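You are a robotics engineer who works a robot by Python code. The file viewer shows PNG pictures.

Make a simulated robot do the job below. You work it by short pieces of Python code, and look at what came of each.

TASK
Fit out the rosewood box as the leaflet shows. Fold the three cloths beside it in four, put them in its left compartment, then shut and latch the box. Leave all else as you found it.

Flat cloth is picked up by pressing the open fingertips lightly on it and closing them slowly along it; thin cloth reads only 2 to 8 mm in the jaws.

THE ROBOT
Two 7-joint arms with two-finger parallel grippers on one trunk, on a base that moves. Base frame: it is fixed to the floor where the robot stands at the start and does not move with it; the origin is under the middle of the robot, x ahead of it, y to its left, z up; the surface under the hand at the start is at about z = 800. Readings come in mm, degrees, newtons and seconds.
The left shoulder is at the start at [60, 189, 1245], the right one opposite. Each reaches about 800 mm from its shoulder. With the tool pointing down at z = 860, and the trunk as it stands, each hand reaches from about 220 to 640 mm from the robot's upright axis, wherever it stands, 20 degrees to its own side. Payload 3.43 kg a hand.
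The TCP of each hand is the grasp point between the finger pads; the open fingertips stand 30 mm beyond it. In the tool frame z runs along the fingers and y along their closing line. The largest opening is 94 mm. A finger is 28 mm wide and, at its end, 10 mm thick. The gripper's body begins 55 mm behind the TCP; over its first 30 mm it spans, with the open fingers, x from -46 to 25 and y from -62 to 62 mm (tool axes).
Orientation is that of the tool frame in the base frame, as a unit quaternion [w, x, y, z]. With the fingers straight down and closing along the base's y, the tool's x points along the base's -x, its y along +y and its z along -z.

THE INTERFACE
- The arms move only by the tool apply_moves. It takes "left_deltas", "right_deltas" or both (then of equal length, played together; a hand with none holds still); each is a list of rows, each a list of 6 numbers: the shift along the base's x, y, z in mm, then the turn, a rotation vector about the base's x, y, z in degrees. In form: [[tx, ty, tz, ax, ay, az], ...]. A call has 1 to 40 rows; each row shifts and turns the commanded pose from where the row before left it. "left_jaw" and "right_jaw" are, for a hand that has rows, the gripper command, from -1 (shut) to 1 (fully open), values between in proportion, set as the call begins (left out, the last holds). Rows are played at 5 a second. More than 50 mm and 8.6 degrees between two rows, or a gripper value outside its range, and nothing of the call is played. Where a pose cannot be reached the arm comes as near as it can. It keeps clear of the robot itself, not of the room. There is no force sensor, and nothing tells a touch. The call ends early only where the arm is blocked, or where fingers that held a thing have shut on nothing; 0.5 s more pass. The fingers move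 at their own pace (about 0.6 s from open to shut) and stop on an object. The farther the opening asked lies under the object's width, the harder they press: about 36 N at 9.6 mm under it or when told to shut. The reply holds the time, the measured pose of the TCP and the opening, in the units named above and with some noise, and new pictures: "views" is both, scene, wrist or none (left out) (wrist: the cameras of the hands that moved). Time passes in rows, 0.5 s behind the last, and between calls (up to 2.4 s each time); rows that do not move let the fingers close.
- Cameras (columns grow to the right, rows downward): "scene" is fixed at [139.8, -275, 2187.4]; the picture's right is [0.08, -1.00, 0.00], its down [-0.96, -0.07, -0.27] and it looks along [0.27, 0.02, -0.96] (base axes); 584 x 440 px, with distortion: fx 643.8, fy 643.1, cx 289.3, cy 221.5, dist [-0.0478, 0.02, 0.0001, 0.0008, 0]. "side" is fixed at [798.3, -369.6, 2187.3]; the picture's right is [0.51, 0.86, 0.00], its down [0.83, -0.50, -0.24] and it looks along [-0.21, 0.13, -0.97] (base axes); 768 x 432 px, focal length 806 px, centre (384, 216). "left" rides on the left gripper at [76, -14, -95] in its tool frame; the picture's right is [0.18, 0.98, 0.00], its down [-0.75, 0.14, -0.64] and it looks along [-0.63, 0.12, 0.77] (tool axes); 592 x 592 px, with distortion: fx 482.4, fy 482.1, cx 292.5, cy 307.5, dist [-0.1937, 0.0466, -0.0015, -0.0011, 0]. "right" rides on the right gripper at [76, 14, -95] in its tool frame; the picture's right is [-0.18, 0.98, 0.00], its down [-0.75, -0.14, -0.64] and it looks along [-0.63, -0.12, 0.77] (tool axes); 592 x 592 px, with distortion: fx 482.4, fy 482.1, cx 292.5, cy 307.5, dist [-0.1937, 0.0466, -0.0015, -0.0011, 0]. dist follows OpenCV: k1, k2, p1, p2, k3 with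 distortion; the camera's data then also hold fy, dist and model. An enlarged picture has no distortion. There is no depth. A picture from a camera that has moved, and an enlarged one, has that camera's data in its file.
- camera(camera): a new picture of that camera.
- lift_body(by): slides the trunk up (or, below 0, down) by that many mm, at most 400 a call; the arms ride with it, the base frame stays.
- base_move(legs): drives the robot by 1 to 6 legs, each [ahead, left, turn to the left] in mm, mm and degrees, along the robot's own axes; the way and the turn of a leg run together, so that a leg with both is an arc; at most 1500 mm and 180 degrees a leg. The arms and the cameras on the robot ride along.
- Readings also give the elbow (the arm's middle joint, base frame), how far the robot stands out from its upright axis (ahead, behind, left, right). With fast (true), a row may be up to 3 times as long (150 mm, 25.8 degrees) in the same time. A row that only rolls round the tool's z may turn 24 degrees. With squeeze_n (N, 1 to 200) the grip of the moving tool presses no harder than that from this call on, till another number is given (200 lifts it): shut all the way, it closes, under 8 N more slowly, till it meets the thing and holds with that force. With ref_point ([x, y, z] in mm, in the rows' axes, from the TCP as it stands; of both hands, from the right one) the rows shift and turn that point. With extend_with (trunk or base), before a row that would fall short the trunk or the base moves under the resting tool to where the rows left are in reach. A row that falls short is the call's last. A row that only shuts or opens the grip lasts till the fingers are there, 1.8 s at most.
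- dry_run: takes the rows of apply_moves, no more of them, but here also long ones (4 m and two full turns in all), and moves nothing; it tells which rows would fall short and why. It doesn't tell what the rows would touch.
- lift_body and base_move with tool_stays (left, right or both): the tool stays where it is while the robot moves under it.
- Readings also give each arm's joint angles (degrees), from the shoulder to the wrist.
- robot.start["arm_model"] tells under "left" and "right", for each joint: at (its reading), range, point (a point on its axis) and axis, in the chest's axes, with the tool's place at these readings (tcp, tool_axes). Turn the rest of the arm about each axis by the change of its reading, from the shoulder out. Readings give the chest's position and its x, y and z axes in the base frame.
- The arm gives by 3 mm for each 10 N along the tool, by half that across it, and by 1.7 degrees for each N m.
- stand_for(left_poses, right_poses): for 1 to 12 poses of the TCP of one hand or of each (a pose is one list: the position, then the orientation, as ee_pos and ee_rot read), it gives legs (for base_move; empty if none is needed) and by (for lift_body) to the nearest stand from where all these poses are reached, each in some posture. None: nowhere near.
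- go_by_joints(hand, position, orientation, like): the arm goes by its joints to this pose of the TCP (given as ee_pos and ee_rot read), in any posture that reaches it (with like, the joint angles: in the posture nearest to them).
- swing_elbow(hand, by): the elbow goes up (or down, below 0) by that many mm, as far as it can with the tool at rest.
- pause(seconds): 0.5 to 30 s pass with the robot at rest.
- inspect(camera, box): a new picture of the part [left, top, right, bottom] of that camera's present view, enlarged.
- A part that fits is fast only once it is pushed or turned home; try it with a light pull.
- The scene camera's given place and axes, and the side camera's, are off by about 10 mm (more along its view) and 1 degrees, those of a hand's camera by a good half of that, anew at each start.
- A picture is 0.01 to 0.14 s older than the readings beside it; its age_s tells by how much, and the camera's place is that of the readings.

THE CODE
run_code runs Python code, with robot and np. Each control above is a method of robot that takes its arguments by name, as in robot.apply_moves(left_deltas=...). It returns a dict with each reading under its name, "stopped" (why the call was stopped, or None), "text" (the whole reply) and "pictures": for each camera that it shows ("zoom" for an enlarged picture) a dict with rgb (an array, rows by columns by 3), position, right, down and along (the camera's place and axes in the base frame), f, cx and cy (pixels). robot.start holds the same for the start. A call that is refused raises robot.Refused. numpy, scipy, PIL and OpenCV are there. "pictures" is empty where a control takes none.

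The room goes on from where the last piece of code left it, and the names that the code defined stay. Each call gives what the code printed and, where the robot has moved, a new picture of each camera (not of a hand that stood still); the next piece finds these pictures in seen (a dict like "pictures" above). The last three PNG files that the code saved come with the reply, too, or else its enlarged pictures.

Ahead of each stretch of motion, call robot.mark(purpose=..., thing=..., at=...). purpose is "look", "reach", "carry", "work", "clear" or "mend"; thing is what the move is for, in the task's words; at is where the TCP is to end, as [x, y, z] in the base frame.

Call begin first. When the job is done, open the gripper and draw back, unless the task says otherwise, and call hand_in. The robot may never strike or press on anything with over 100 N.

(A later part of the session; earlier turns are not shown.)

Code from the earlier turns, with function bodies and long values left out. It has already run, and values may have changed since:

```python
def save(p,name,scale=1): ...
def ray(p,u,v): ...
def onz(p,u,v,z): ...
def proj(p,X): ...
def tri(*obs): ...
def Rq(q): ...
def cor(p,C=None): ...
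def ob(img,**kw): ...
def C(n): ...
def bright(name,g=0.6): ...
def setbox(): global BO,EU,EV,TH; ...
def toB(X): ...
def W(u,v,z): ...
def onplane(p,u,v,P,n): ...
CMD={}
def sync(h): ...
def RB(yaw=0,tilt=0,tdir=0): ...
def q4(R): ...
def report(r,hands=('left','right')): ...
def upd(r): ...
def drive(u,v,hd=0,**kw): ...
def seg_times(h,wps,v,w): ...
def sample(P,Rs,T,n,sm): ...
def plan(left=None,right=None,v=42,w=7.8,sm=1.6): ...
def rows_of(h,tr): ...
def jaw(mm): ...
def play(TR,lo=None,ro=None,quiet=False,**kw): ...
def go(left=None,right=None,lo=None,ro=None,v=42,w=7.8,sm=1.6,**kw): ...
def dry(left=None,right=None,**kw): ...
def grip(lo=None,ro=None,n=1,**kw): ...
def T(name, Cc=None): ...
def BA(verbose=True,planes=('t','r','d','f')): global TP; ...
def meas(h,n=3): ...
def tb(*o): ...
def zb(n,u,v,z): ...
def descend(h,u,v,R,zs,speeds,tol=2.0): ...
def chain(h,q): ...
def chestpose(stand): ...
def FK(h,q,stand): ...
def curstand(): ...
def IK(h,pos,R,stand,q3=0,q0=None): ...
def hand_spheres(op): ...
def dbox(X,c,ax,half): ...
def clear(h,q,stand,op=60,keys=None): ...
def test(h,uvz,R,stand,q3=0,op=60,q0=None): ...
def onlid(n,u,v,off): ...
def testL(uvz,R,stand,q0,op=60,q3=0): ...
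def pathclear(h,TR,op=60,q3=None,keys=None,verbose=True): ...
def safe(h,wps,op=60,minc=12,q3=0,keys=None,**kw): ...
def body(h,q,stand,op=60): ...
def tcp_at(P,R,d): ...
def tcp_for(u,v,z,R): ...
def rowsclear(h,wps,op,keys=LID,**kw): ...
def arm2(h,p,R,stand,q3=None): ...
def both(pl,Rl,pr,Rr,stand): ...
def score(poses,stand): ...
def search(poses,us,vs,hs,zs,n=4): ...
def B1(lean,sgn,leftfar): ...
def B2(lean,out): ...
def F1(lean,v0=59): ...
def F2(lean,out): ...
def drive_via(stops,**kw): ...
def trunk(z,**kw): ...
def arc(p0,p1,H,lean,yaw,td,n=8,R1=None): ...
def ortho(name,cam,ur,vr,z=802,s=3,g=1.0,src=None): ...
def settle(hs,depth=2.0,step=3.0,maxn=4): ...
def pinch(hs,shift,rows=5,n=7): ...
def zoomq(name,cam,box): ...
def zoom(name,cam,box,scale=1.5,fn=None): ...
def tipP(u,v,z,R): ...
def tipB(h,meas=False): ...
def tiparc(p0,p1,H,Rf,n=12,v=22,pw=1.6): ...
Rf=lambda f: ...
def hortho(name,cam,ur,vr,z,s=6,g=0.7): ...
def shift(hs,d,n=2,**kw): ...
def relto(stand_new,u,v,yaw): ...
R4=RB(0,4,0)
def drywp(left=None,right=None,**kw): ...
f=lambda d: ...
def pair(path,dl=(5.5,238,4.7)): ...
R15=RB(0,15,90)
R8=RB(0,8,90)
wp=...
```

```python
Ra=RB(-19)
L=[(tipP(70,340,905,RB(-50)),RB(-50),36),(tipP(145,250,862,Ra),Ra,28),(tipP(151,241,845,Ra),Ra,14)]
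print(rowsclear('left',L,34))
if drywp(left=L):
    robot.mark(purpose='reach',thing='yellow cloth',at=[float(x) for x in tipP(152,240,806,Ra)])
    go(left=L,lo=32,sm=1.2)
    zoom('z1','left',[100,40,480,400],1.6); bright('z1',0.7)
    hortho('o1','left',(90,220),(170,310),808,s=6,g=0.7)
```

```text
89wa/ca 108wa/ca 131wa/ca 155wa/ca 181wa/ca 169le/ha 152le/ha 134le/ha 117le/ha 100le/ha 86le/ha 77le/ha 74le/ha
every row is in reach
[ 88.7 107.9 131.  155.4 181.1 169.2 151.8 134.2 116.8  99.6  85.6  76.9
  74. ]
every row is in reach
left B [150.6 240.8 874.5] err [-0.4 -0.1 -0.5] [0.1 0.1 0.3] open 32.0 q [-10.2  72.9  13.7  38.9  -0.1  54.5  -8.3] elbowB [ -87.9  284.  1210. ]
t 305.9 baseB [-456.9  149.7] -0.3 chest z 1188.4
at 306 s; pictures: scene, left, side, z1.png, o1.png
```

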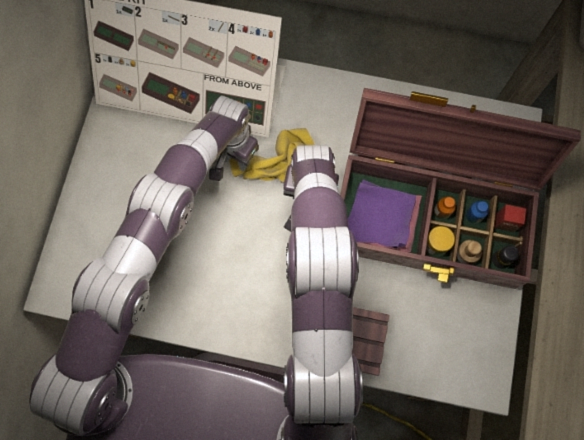

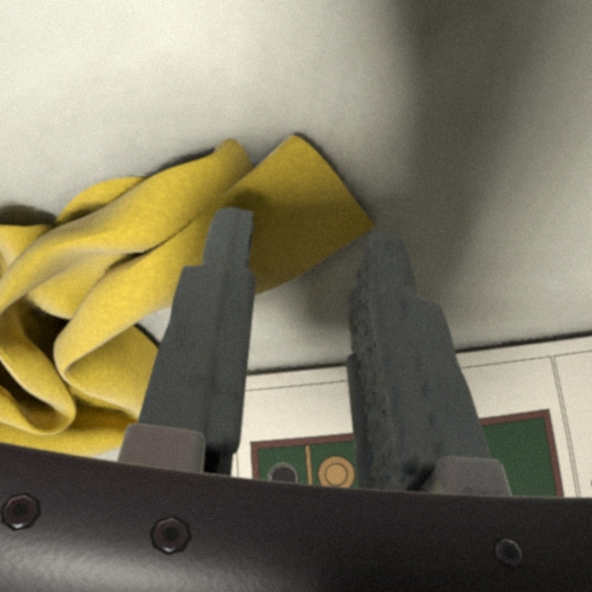

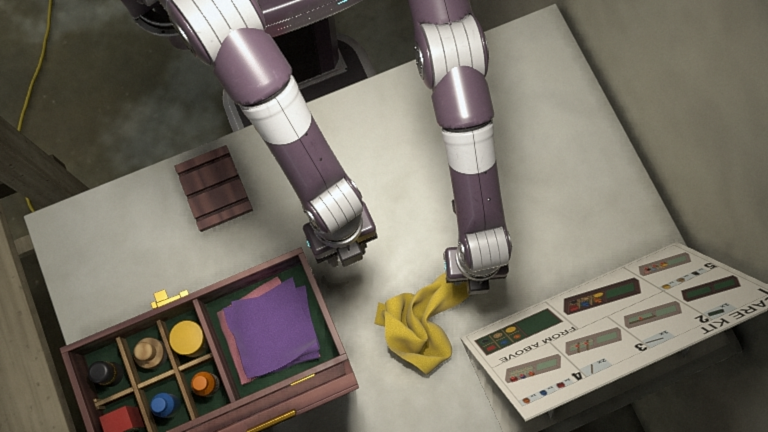

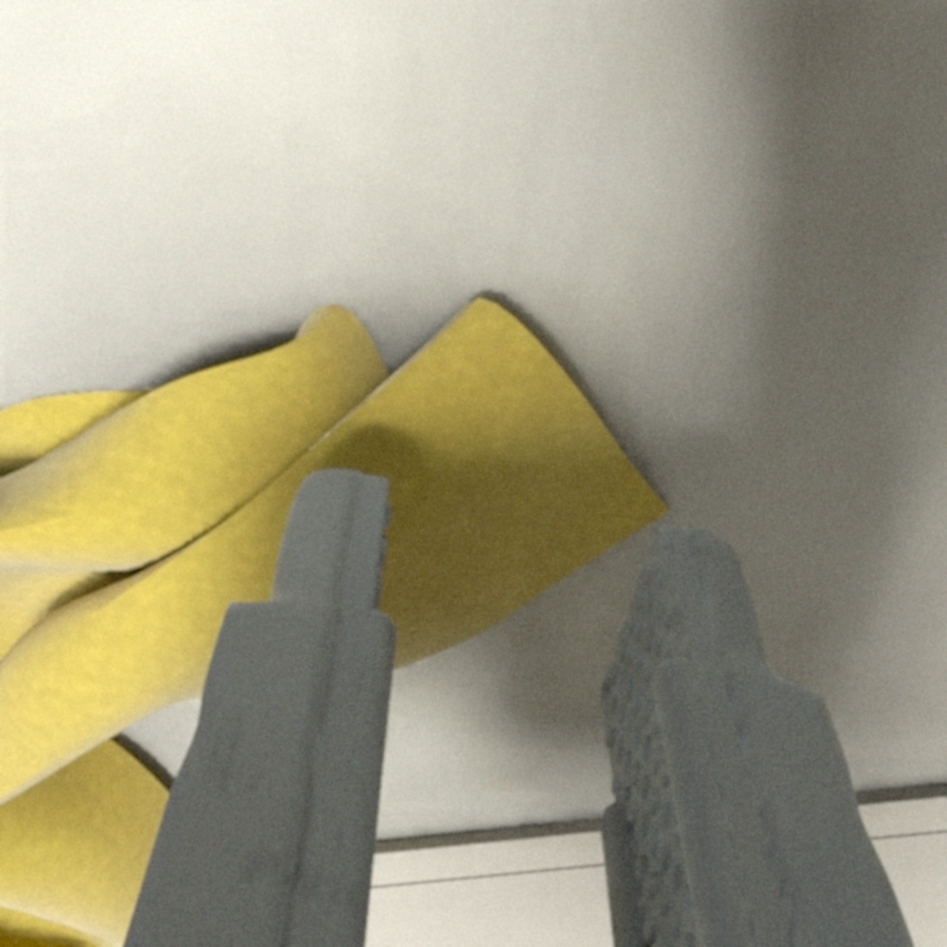

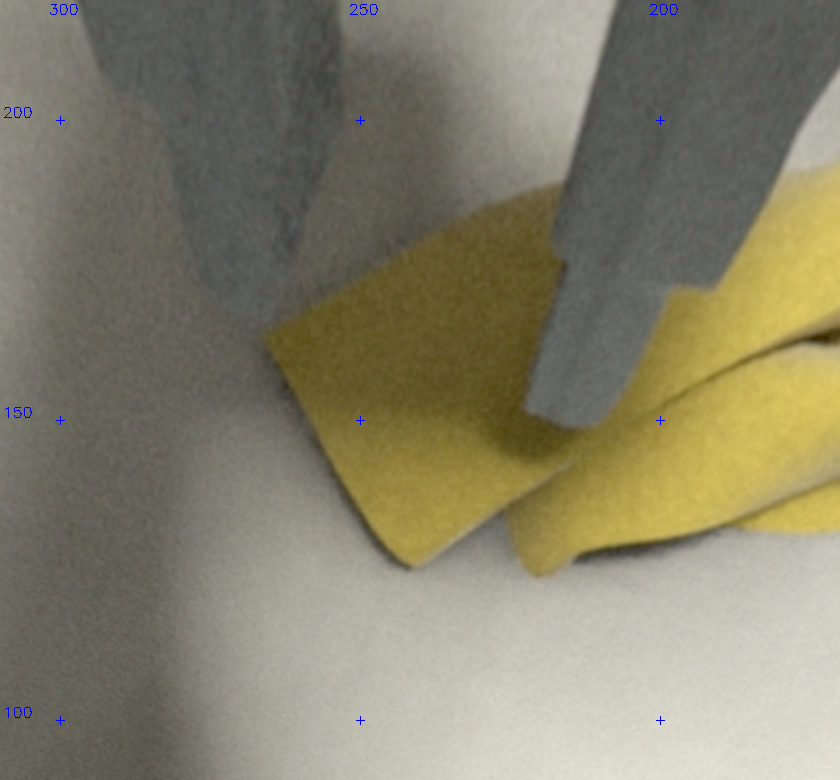

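```python
Ra=RB(-16,2.0,-106); bA=-0.276*EU-0.961*EV
go(left=[(tipP(158,243,822,Ra),Ra,12),(tipP(158,243,805.5,Ra),Ra,5)],lo=30,sm=0.8)
settle(['left'],depth=2.8)
zoom('z1','left',[150,80,480,400],1.2); bright('z1',0.6)
pinch(['left'],{'left':11*bA},rows=9)
grip(lo=0,n=3,squeeze_n=25)
zoom('z2','left',[150,80,480,400],1.2); bright('z2',0.6)
```

```text
left B [158.3 244.1 837.7] err [0.1 0.1 2.2] [ 0.1 -0.2  0.1] open 29.0 q [-9.  87.6 -2.8 40.9  2.4 54.2 -8.2] elbowB [ -79.5  289.2 1174.2]
t 307.9 baseB [-457.   149.6] -0.3 chest z 1187.1
{'left': (837.7, np.float64(2.2))}
left B [156.1 234.1 837.9] err [0.9 0.5 2.4] [ 0.  -0.5  0.1] open 0.0 q [-10.1  86.7  -2.2  41.9   2.3  53.2  -6.9] elbowB [ -80.7  282.8 1177. ]
t 309.8 baseB [-456.9  149.7] -0.3 chest z 1187.0
left B [156.1 234.  837.9] err [0.9 0.4 2.4] [ 0.  -0.5  0.1] open 0.0 q [-10.1  86.7  -2.2  41.9   2.2  53.2  -6.9] elbowB [ -80.7  282.8 1177. ]
t 310.5 baseB [-456.9  149.7] -0.3 chest z 1187.0
at 311 s; pictures: scene, left, side, z1.png, z2.png
```

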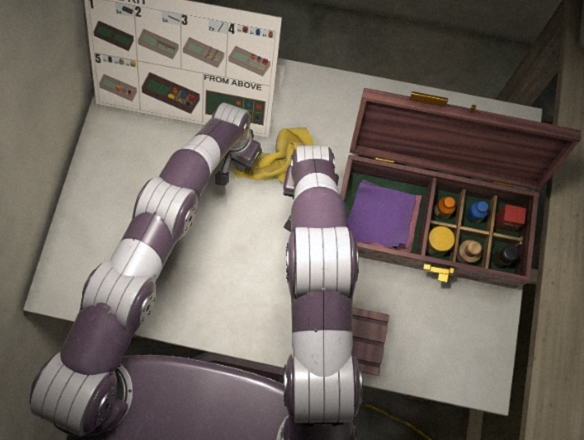

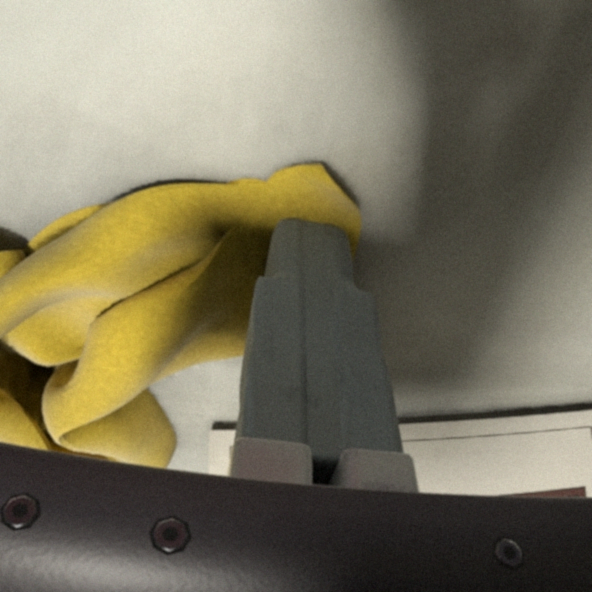

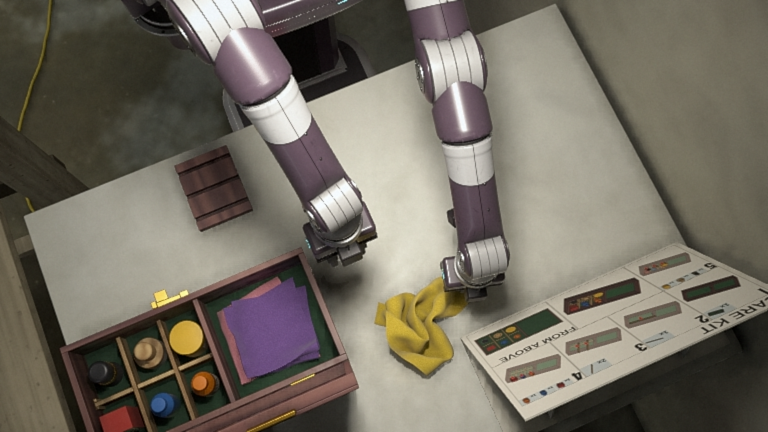

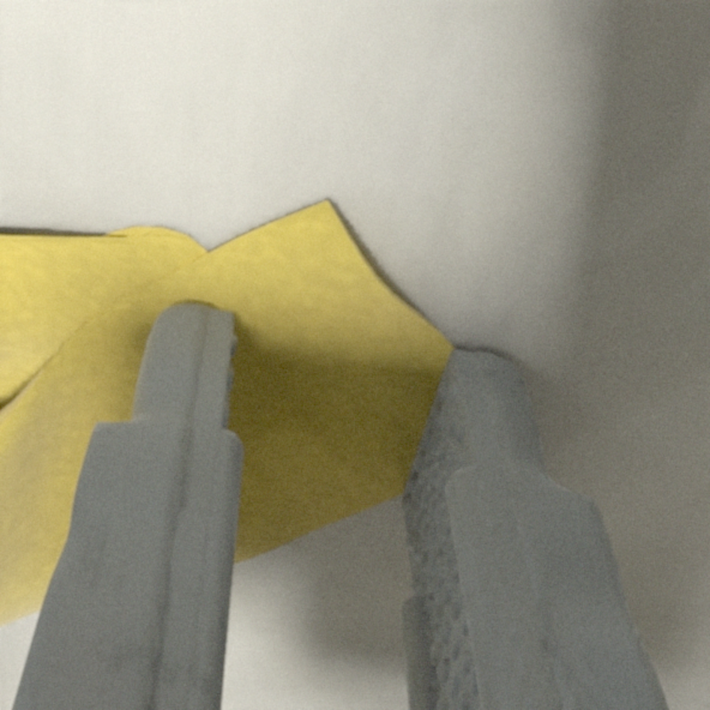

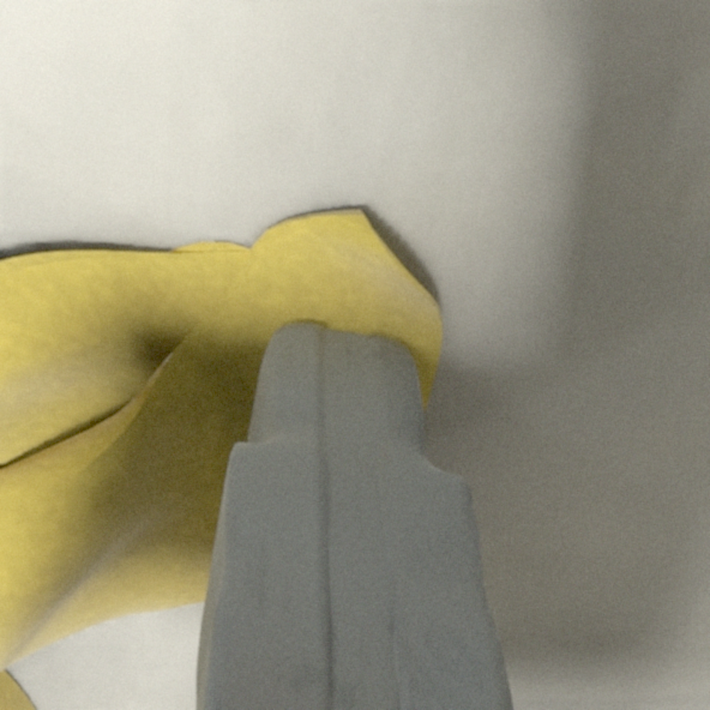

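```python
Rb=RB(10,0.5,-80); Rm=RB(-6,1.0,-96)
L=[(tipP(156,246,805.2,Ra),Ra,8),(tipP(148,295,804.6,Rm),Rm,16),(tipP(112,360,803.6,Rb),Rb,16)]
robot.mark(purpose='work',thing='yellow cloth',at=[float(x) for x in L[-1][0]])
if drywp(left=L):
    go(left=L,sm=1.0)
    ortho('o1','side',(0,300),(40,420),s=3,z=808)
    ortho('o2','scene',(0,300),(40,420),s=3,z=808)
```

```text
every row is in reach
left B [113.  359.3 837.3] err [ 0.9 -1.1  3.7] [-0.1 -0.6 -0.1] open 0.0 q [ 2.6 70.3  8.8 63.3  0.9 36.8  6.9] elbowB [ -83.3  353.2 1237. ]
t 313.1 baseB [-456.9  149.7] -0.3 chest z 1187.0
at 313 s; pictures: scene, left, side, o1.png, o2.png
```

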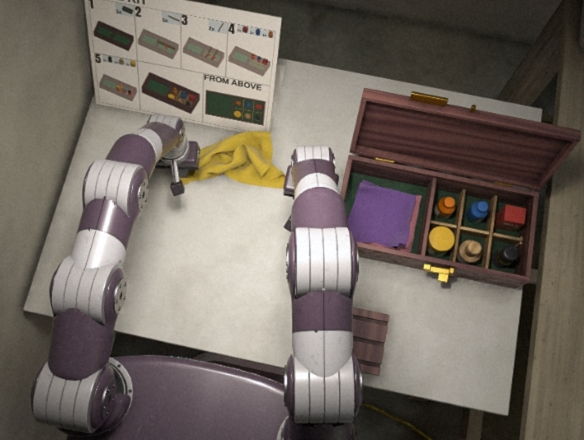

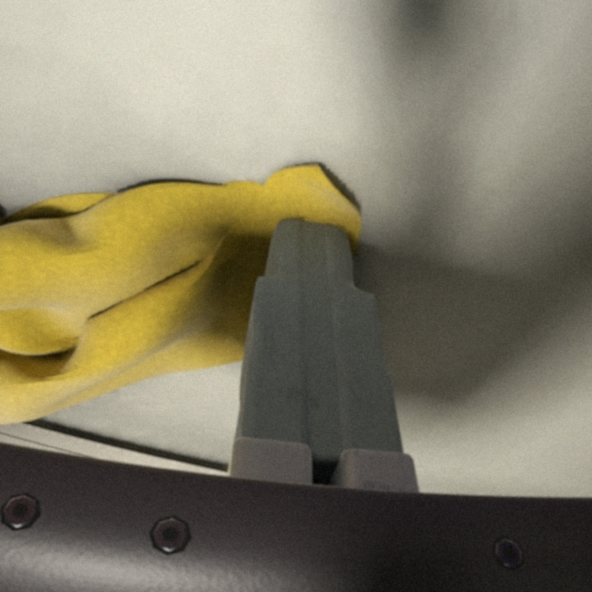

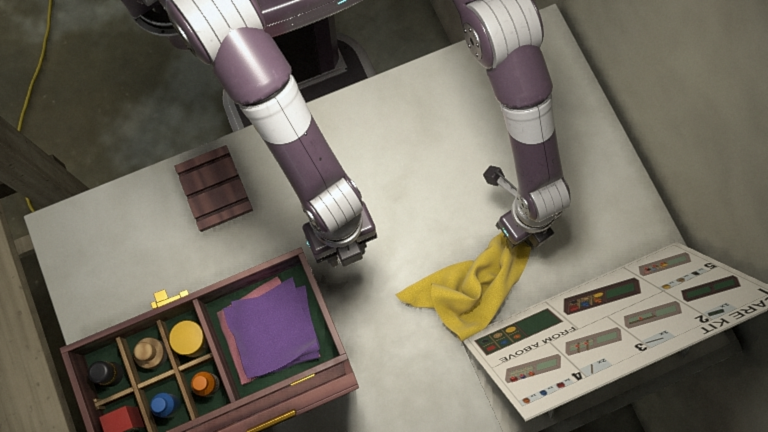

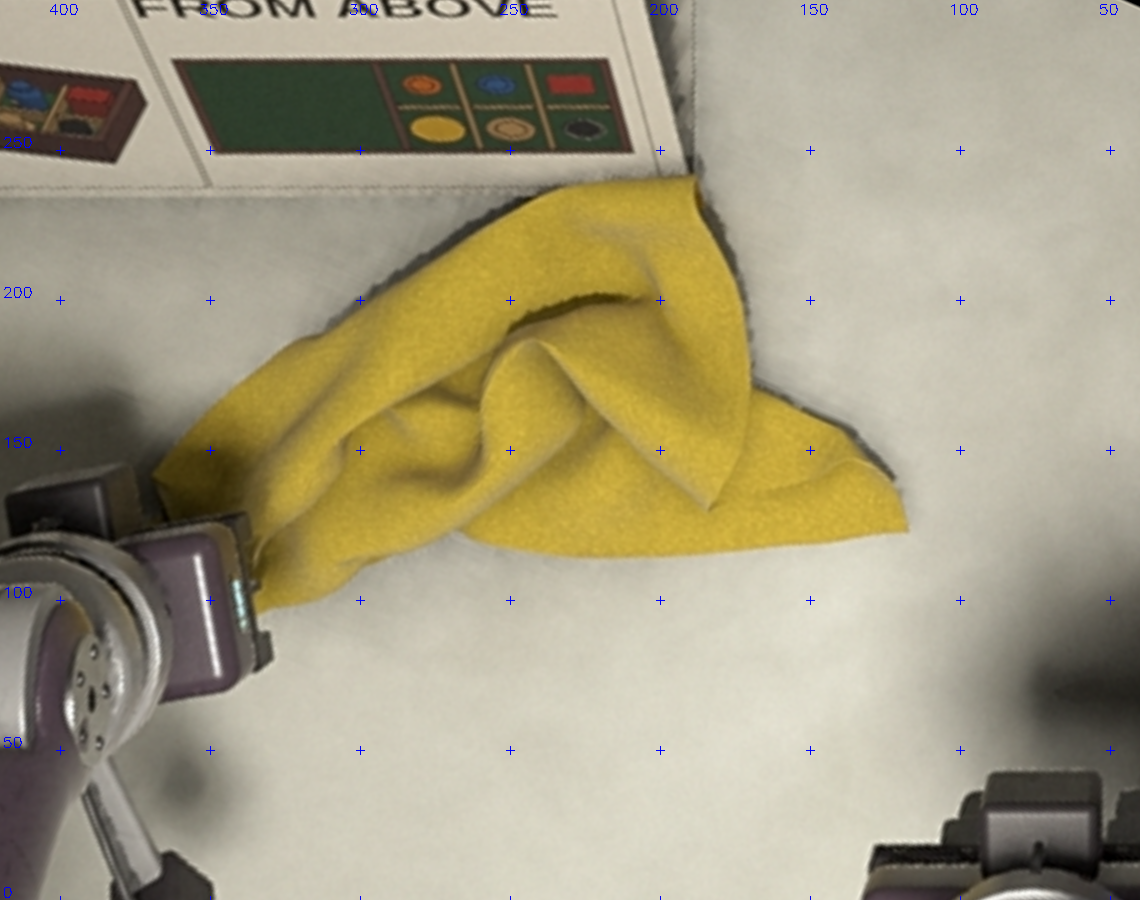

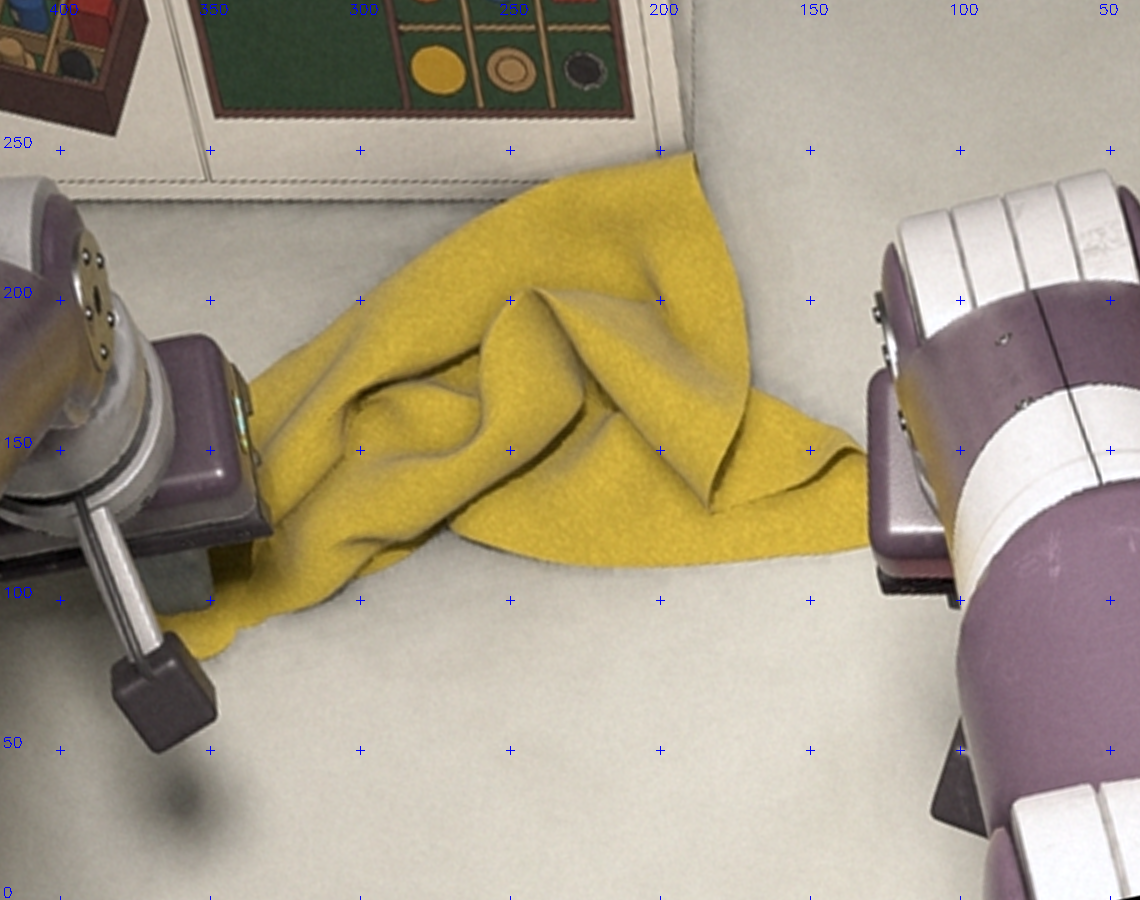

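```python
Rb2=RB(97)
Rr=[(tipP(95,110,900,RB(55)),RB(55),30),(tipP(130,140,850,Rb2),Rb2,24),(tipP(139,146,800,Rb2),Rb2,12)]
print(drywp(right=Rr))
print(f(both(CMD['left'][0],CMD['left'][1],tipP(139,146,802,Rb2),Rb2,curstand())))
zoom('z1','side',[385,260,480,345],1.5); bright('z1',0.8)
zoom('z2','right',[330,100,592,340],1.5); bright('z2',0.7)
```

```text
every row is in reach
True
{'reach': -1, 'arms': 101, 'trunk': 162, 'j6': -4, 'wall': 204}
at 313 s; pictures: scene, side, z1.png, z2.png
```

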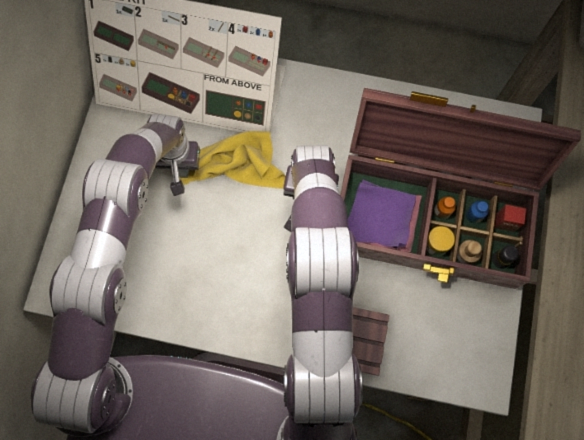

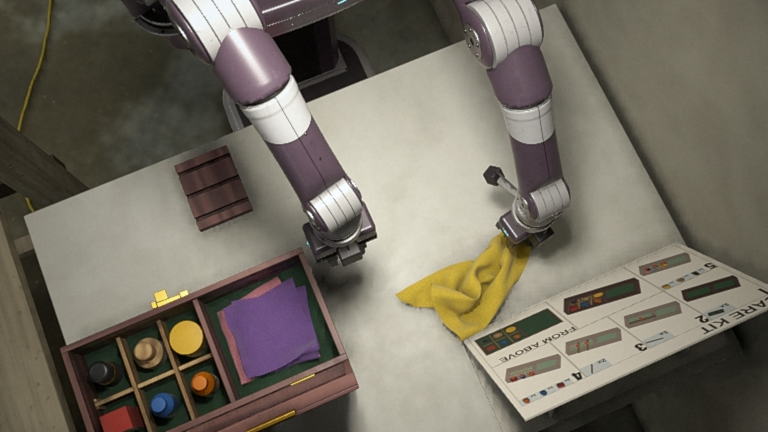

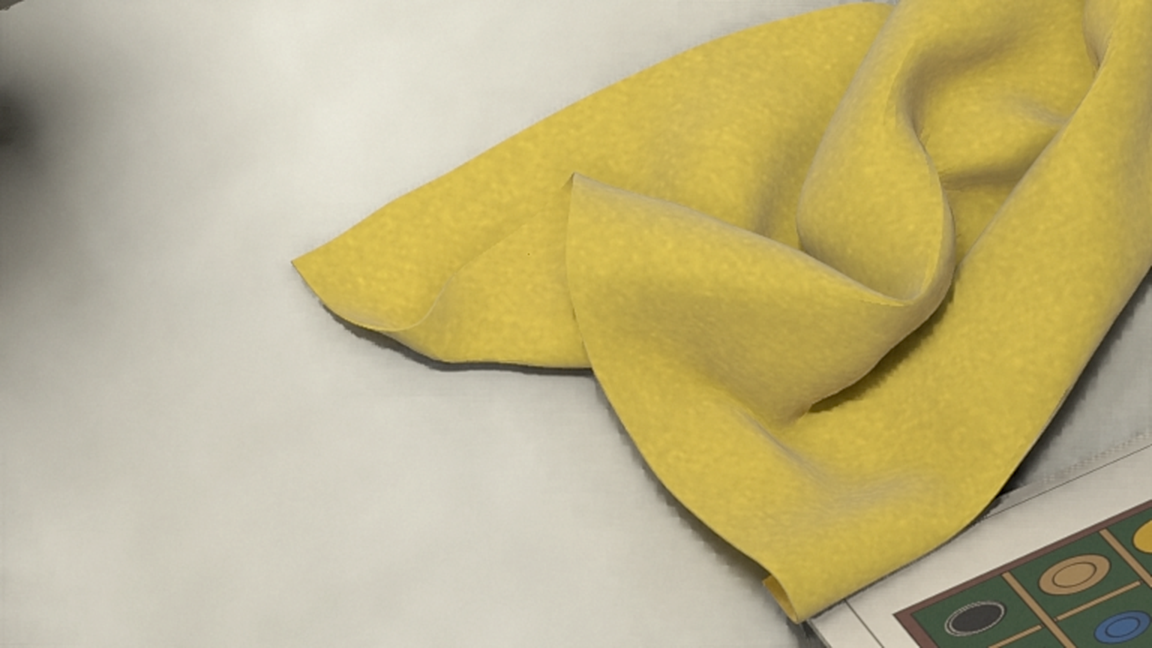

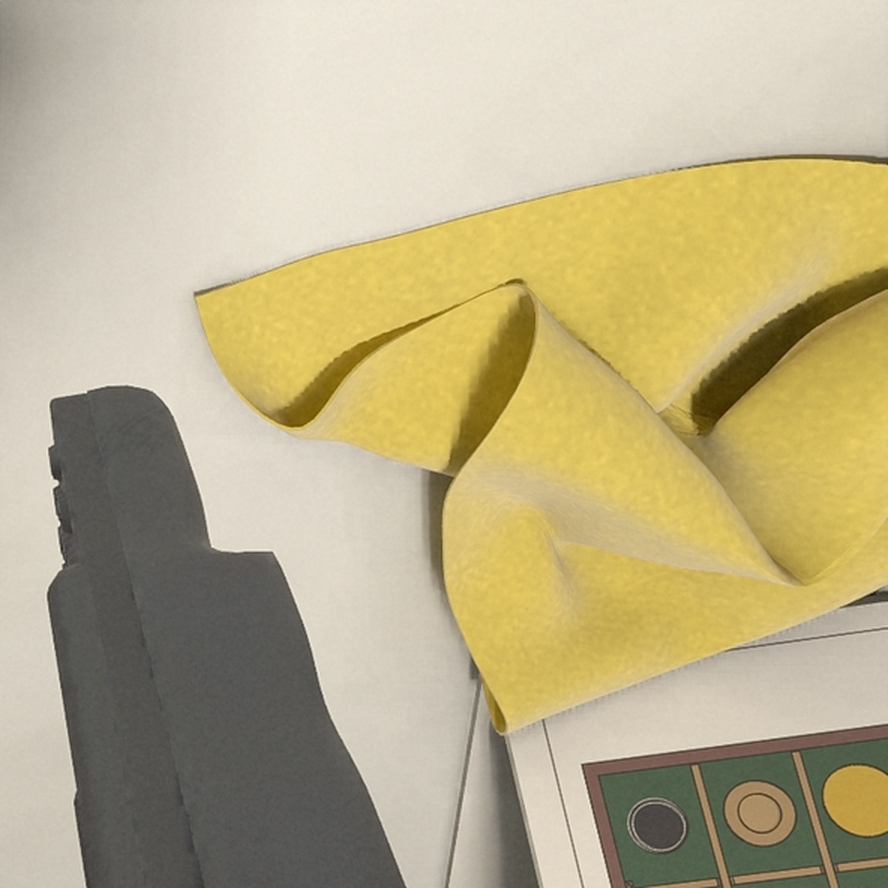

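```python
Rb2=RB(94)
Rr=[(tipP(90,105,905,RB(50,3,0)),RB(50,3,0),30),(tipP(120,130,852,RB(90,3,0)),RB(90,3,0),22),(tipP(123,133,832,RB(94,1.5,0)),RB(94,1.5,0),12)]
if drywp(right=Rr):
    robot.mark(purpose='reach',thing='yellow cloth',at=[float(x) for x in tipP(126,134,801,Rb2)])
    go(right=Rr,ro=0,sm=1.1)
    hortho('o1','right',(60,220),(70,300),803,s=4,g=0.7)
```

```text
every row is in reach
right B [122.1 132.  861.8] err [-0.2 -1.  -0.2] [-0.2  0.   0. ] open 0.0 q [-18.6  71.6  12.2  47.4  -0.9  47.4 -75. ] elbowB [-100.6   61.  1220. ]
t 316.5 baseB [-456.9  149.7] -0.3 chest z 1187.0
at 317 s; pictures: scene, right, side, o1.png
```

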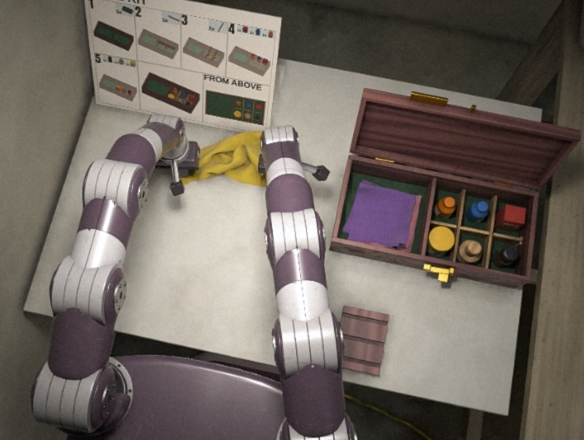

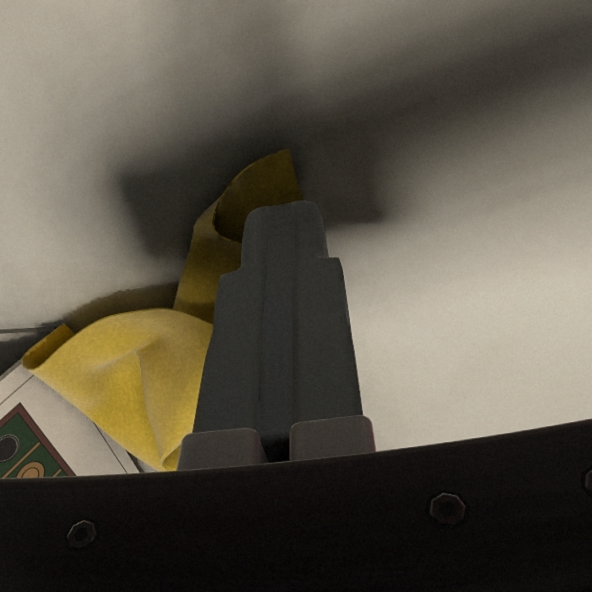

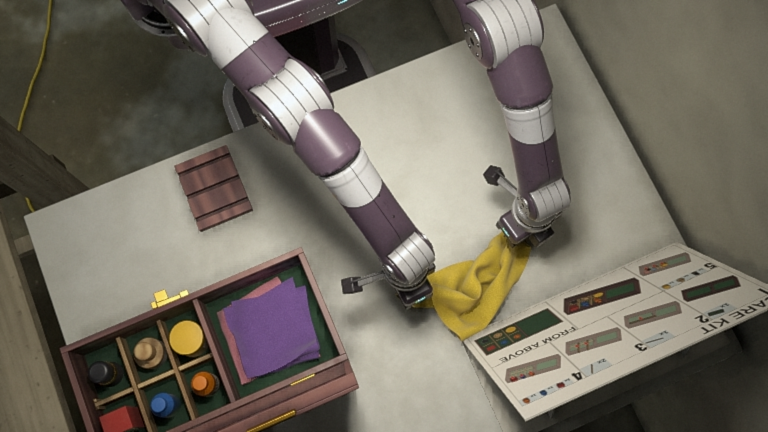

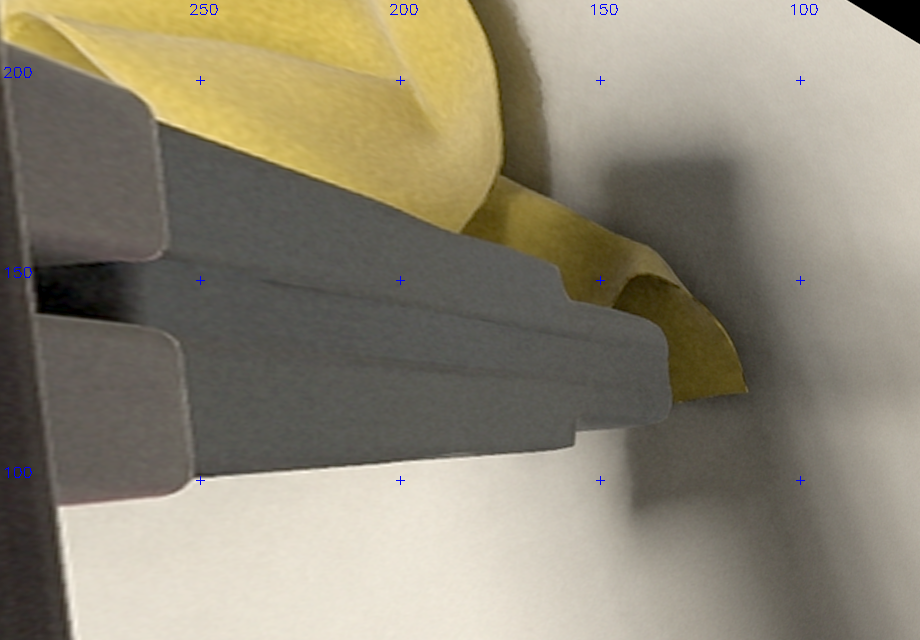

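```python
go(right=[(tipP(125,131,810,Rb2),Rb2,10),(tipP(125,131,798,Rb2),Rb2,5)],sm=0.8)
settle(['right'],depth=3.0)
z0=tipB('right')[2]; print(z0)
Rr=[(tipP(115,128,z0,RB(92)),RB(92),8),(tipP(40,112,z0-0.5,RB(74)),RB(74),18),(tipP(-45,122,z0-0.7,RB(56)),RB(56),16)]
robot.mark(purpose='work',thing='yellow cloth',at=[float(x) for x in Rr[-1][0]])
go(right=Rr,sm=1.0)
ortho('o1','side',(-90,260),(60,420),s=3,z=806)
ortho('o2','scene',(-90,260),(60,420),s=3,z=806)
```

```text
right B [125.1 129.1 828.8] err [-0.2 -1.9  0.8] [-0.  -0.2  0. ] open 0.0 q [-18.   79.9   9.3  40.7  -0.1  49.8 -76.2] elbowB [ -96.2   58.7 1183. ]
t 318.0 baseB [-456.9  149.7] -0.3 chest z 1187.1
{'right': (828.6, np.float64(3.6))}
795.0
right B [-42.8 121.5 829.3] err [ 2.1 -0.8  5. ] [ 0.  -0.6  0.1] open 0.0 q [-24.6  45.9  36.1  81.9  -0.8  15.4 -31. ] elbowB [-145.1   76.2 1286.1]
t 321.6 baseB [-456.9  149.7] -0.3 chest z 1187.1
at 322 s; pictures: scene, right, side, o1.png, o2.png
```

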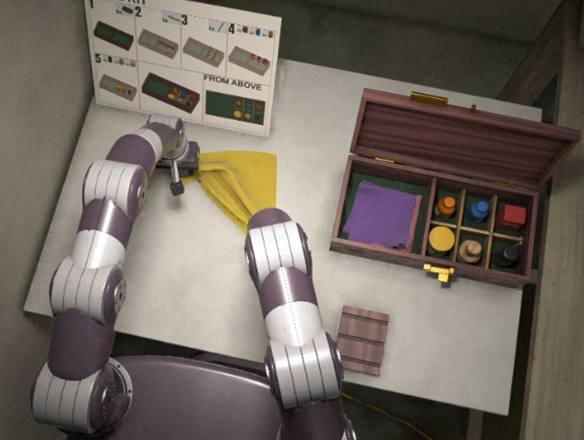

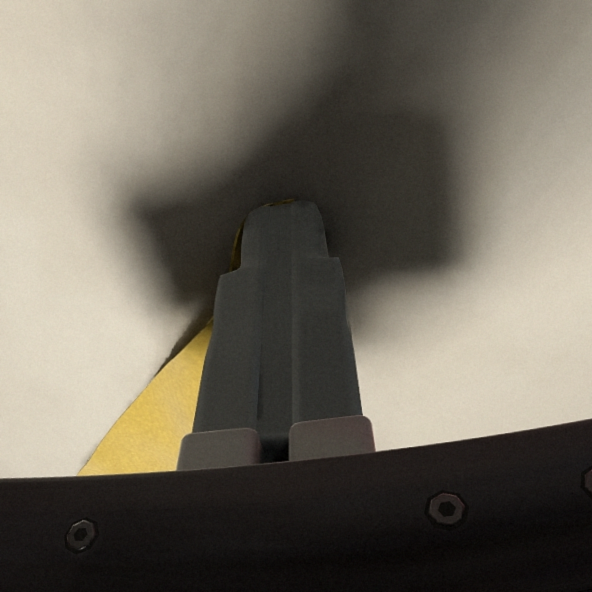

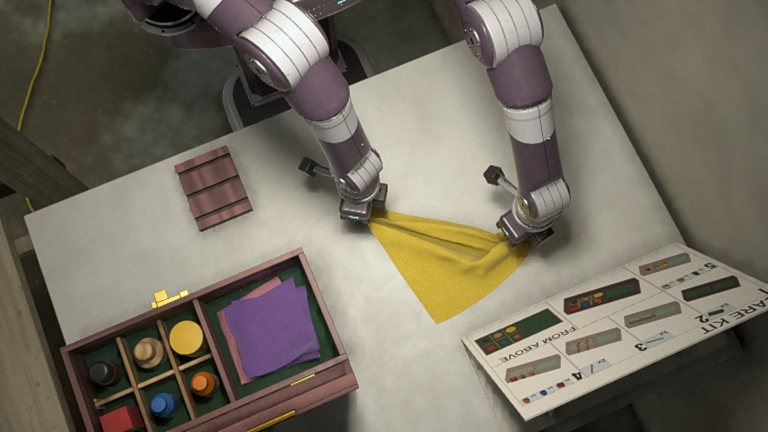

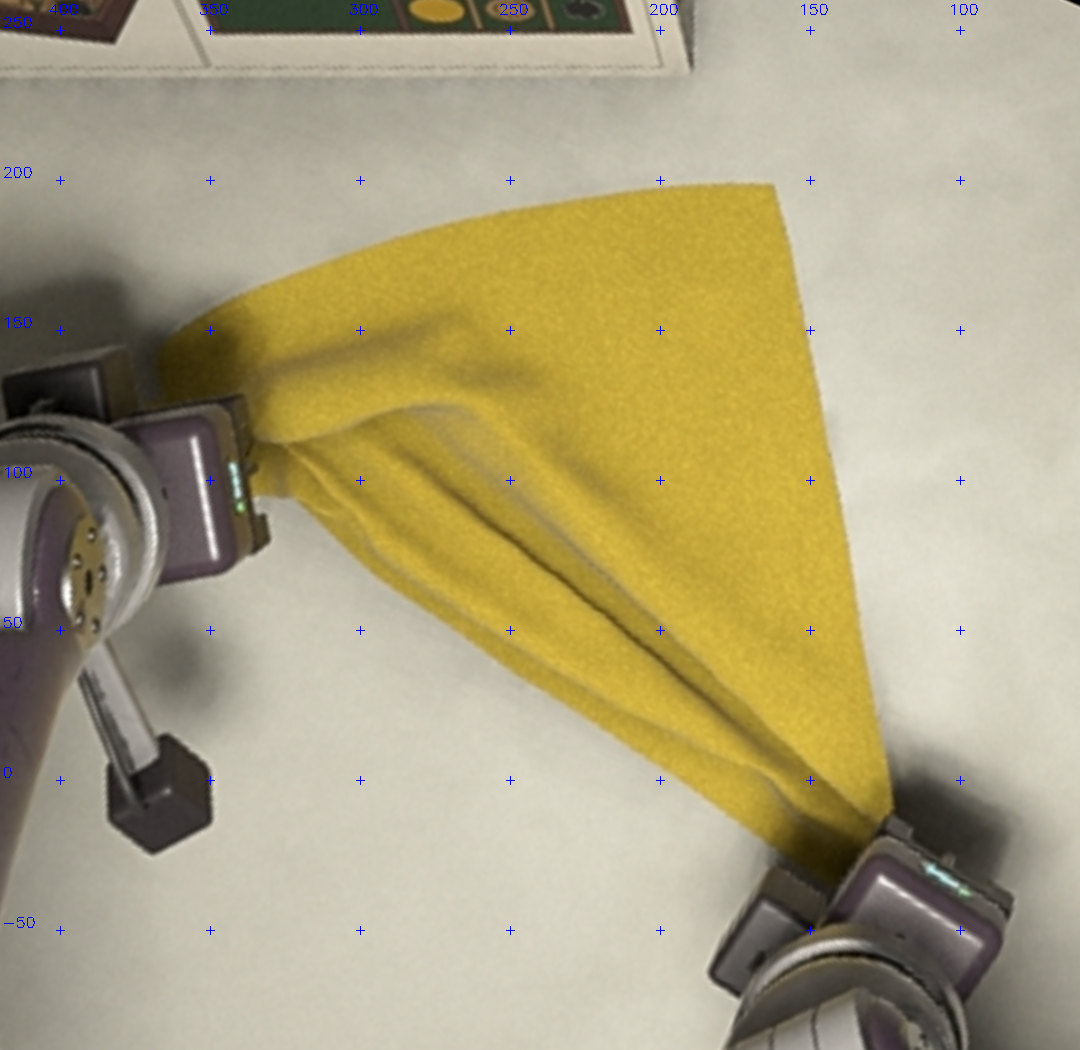

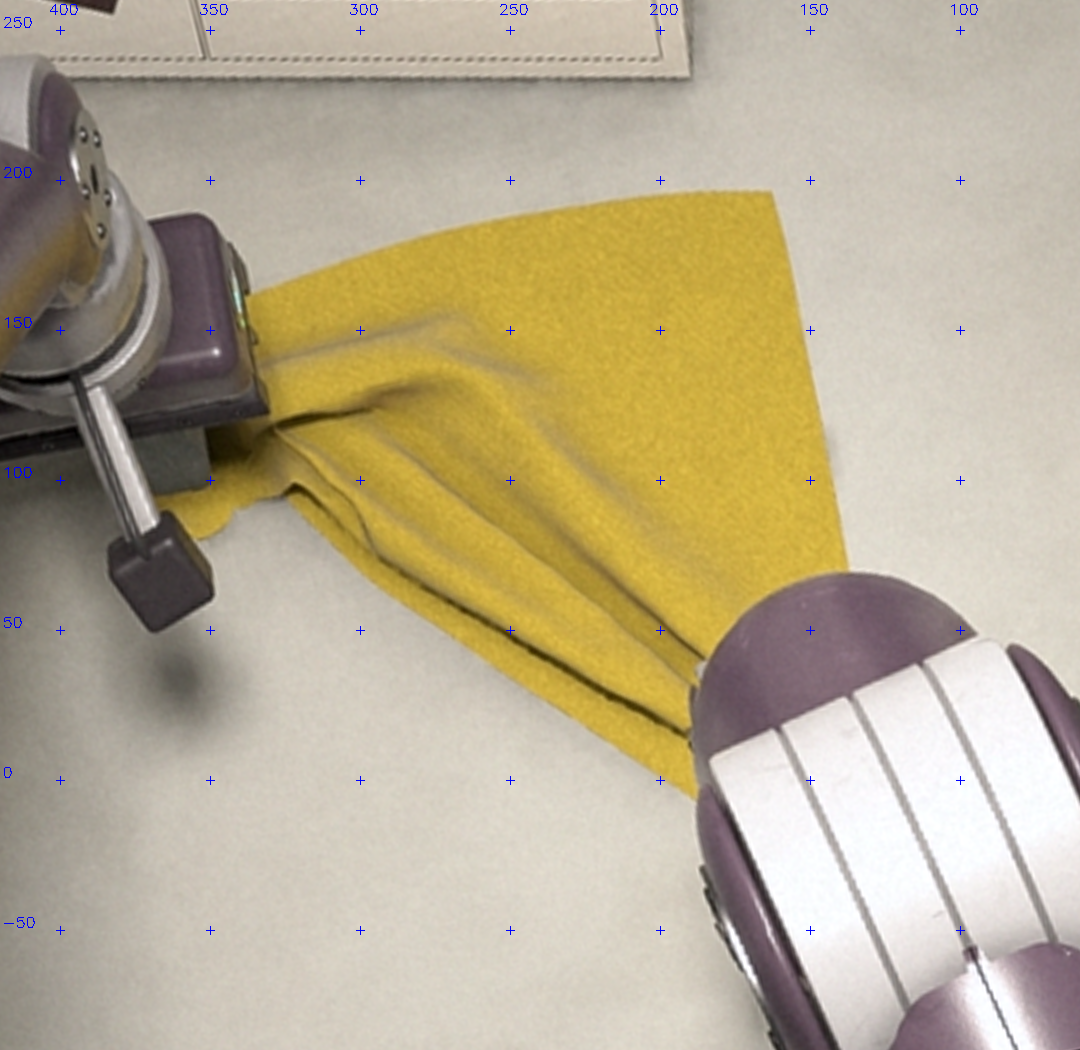

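```python
Rd=RB(-135)
L=[(tipP(112,360,822,Rb),Rb,14),(tipP(100,340,850,RB(-40)),RB(-40),20),(tipP(78,306,845,RB(-125)),RB(-125),20),(tipP(75,303,838,Rd),Rd,10)]
if drywp(left=L):
    robot.mark(purpose='reach',thing='yellow cloth',at=[float(x) for x in tipP(75,303,806,Rd)])
    go(left=L,sm=0.9)
    hortho('o1','left',(-10,170),(220,400),808,s=5,g=0.7)
    ortho('o2','scene',(-90,260),(60,420),s=3,z=806)
```

```text
every row is in reach
left B [ 73.3 302.4 866.5] err [-1.8 -0.3 -1.5] [-0.   0.1  0.3] open 0.0 q [  -4.5   58.    15.1   75.2    0.2   31.7 -130.3] elbowB [ -99.6  316.6 1285.1]
t 326.9 baseB [-456.9  149.7] -0.3 chest z 1187.0
at 327 s; pictures: scene, left, side, o1.png, o2.png
```

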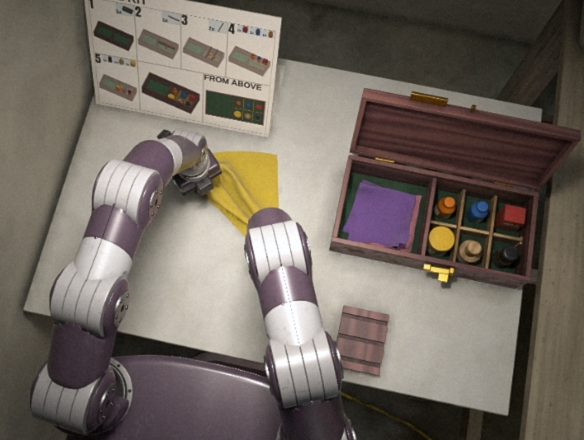

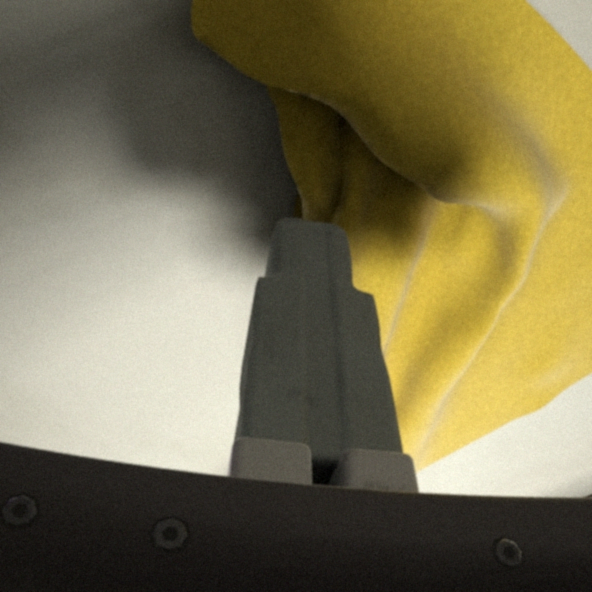

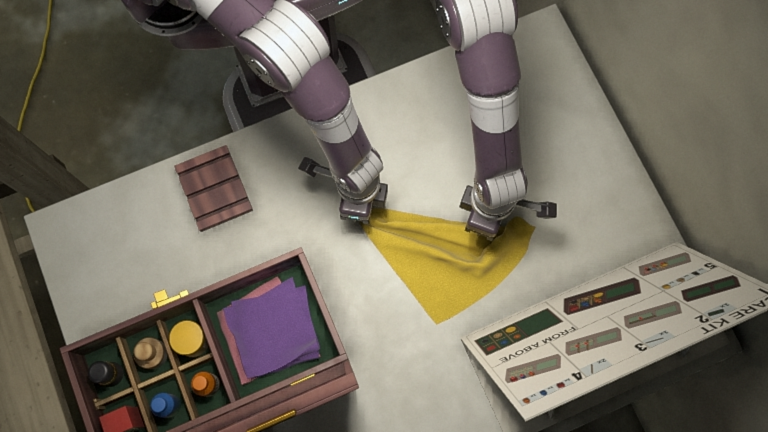

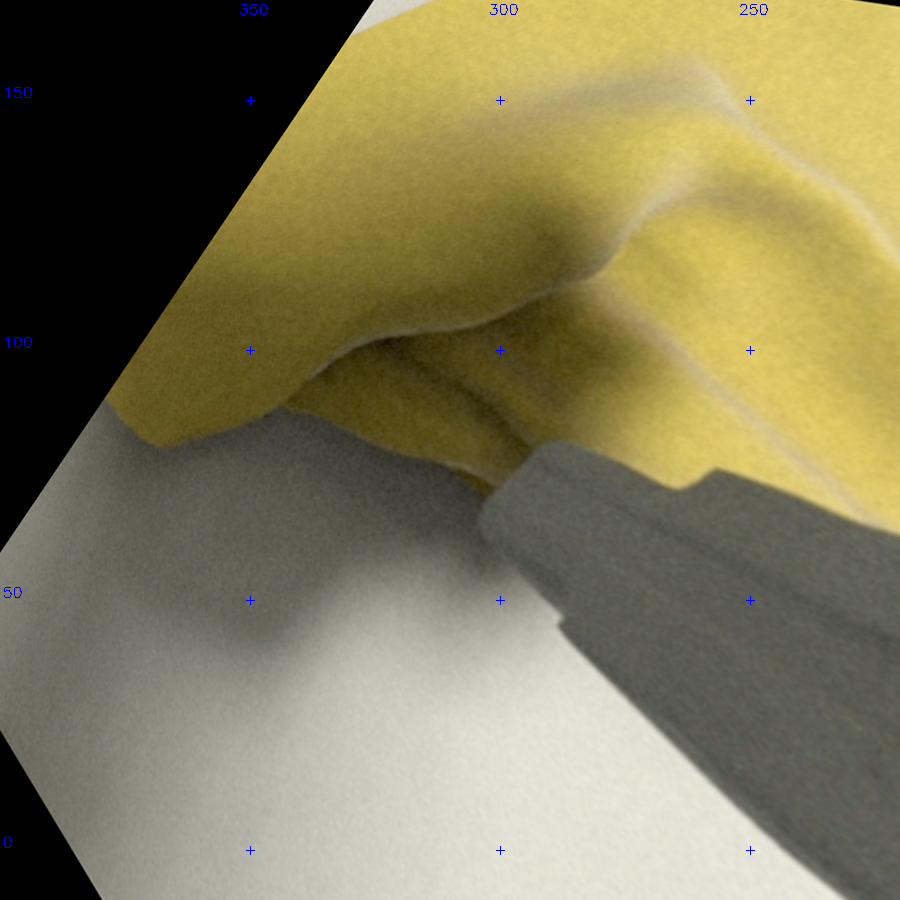

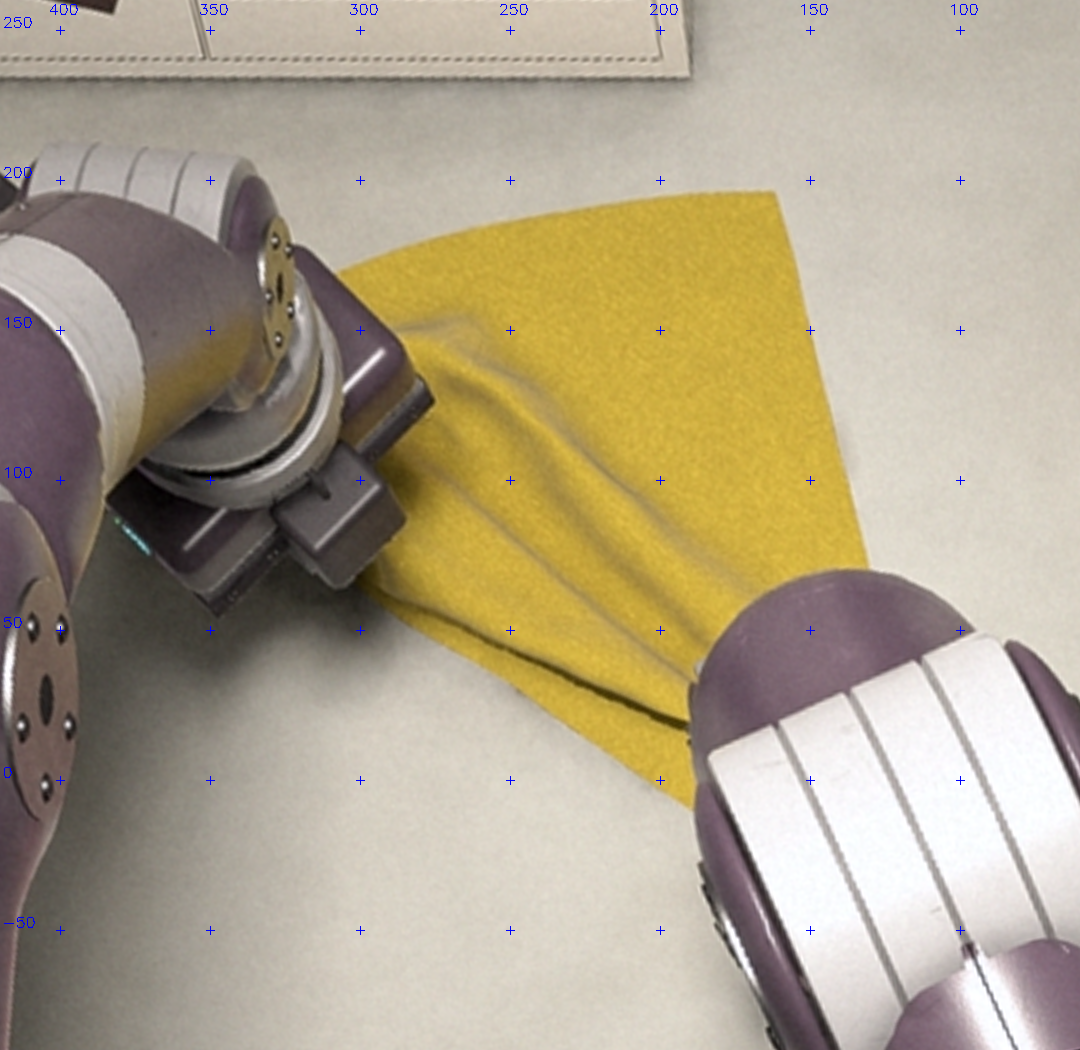

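```python
Rd=RB(-124)
L=[(tipP(45,266,830,Rd),Rd,18),(tipP(30,251,819,Rd),Rd,10)]
print(f(both(L[-1][0],Rd,CMD['right'][0],CMD['right'][1],curstand())))
if drywp(left=L):
    go(left=L,sm=0.9)
    hortho('o1','left',(-20,120),(200,340),807,s=6,g=0.55)
```

```text
{'reach': 132, 'arms': 49, 'trunk': 189, 'j6': 30, 'wall': 234}
every row is in reach
left B [ 29.  249.8 847.5] err [-1.2 -1.1 -1.5] [0.2 0.2 0. ] open 0.0 q [ -12.    54.8   19.8   81.6   -0.4   23.8 -111.5] elbowB [-109.5  279.  1287.1]
t 328.6 baseB [-456.9  149.7] -0.3 chest z 1187.0
at 329 s; pictures: scene, left, side, o1.png
```

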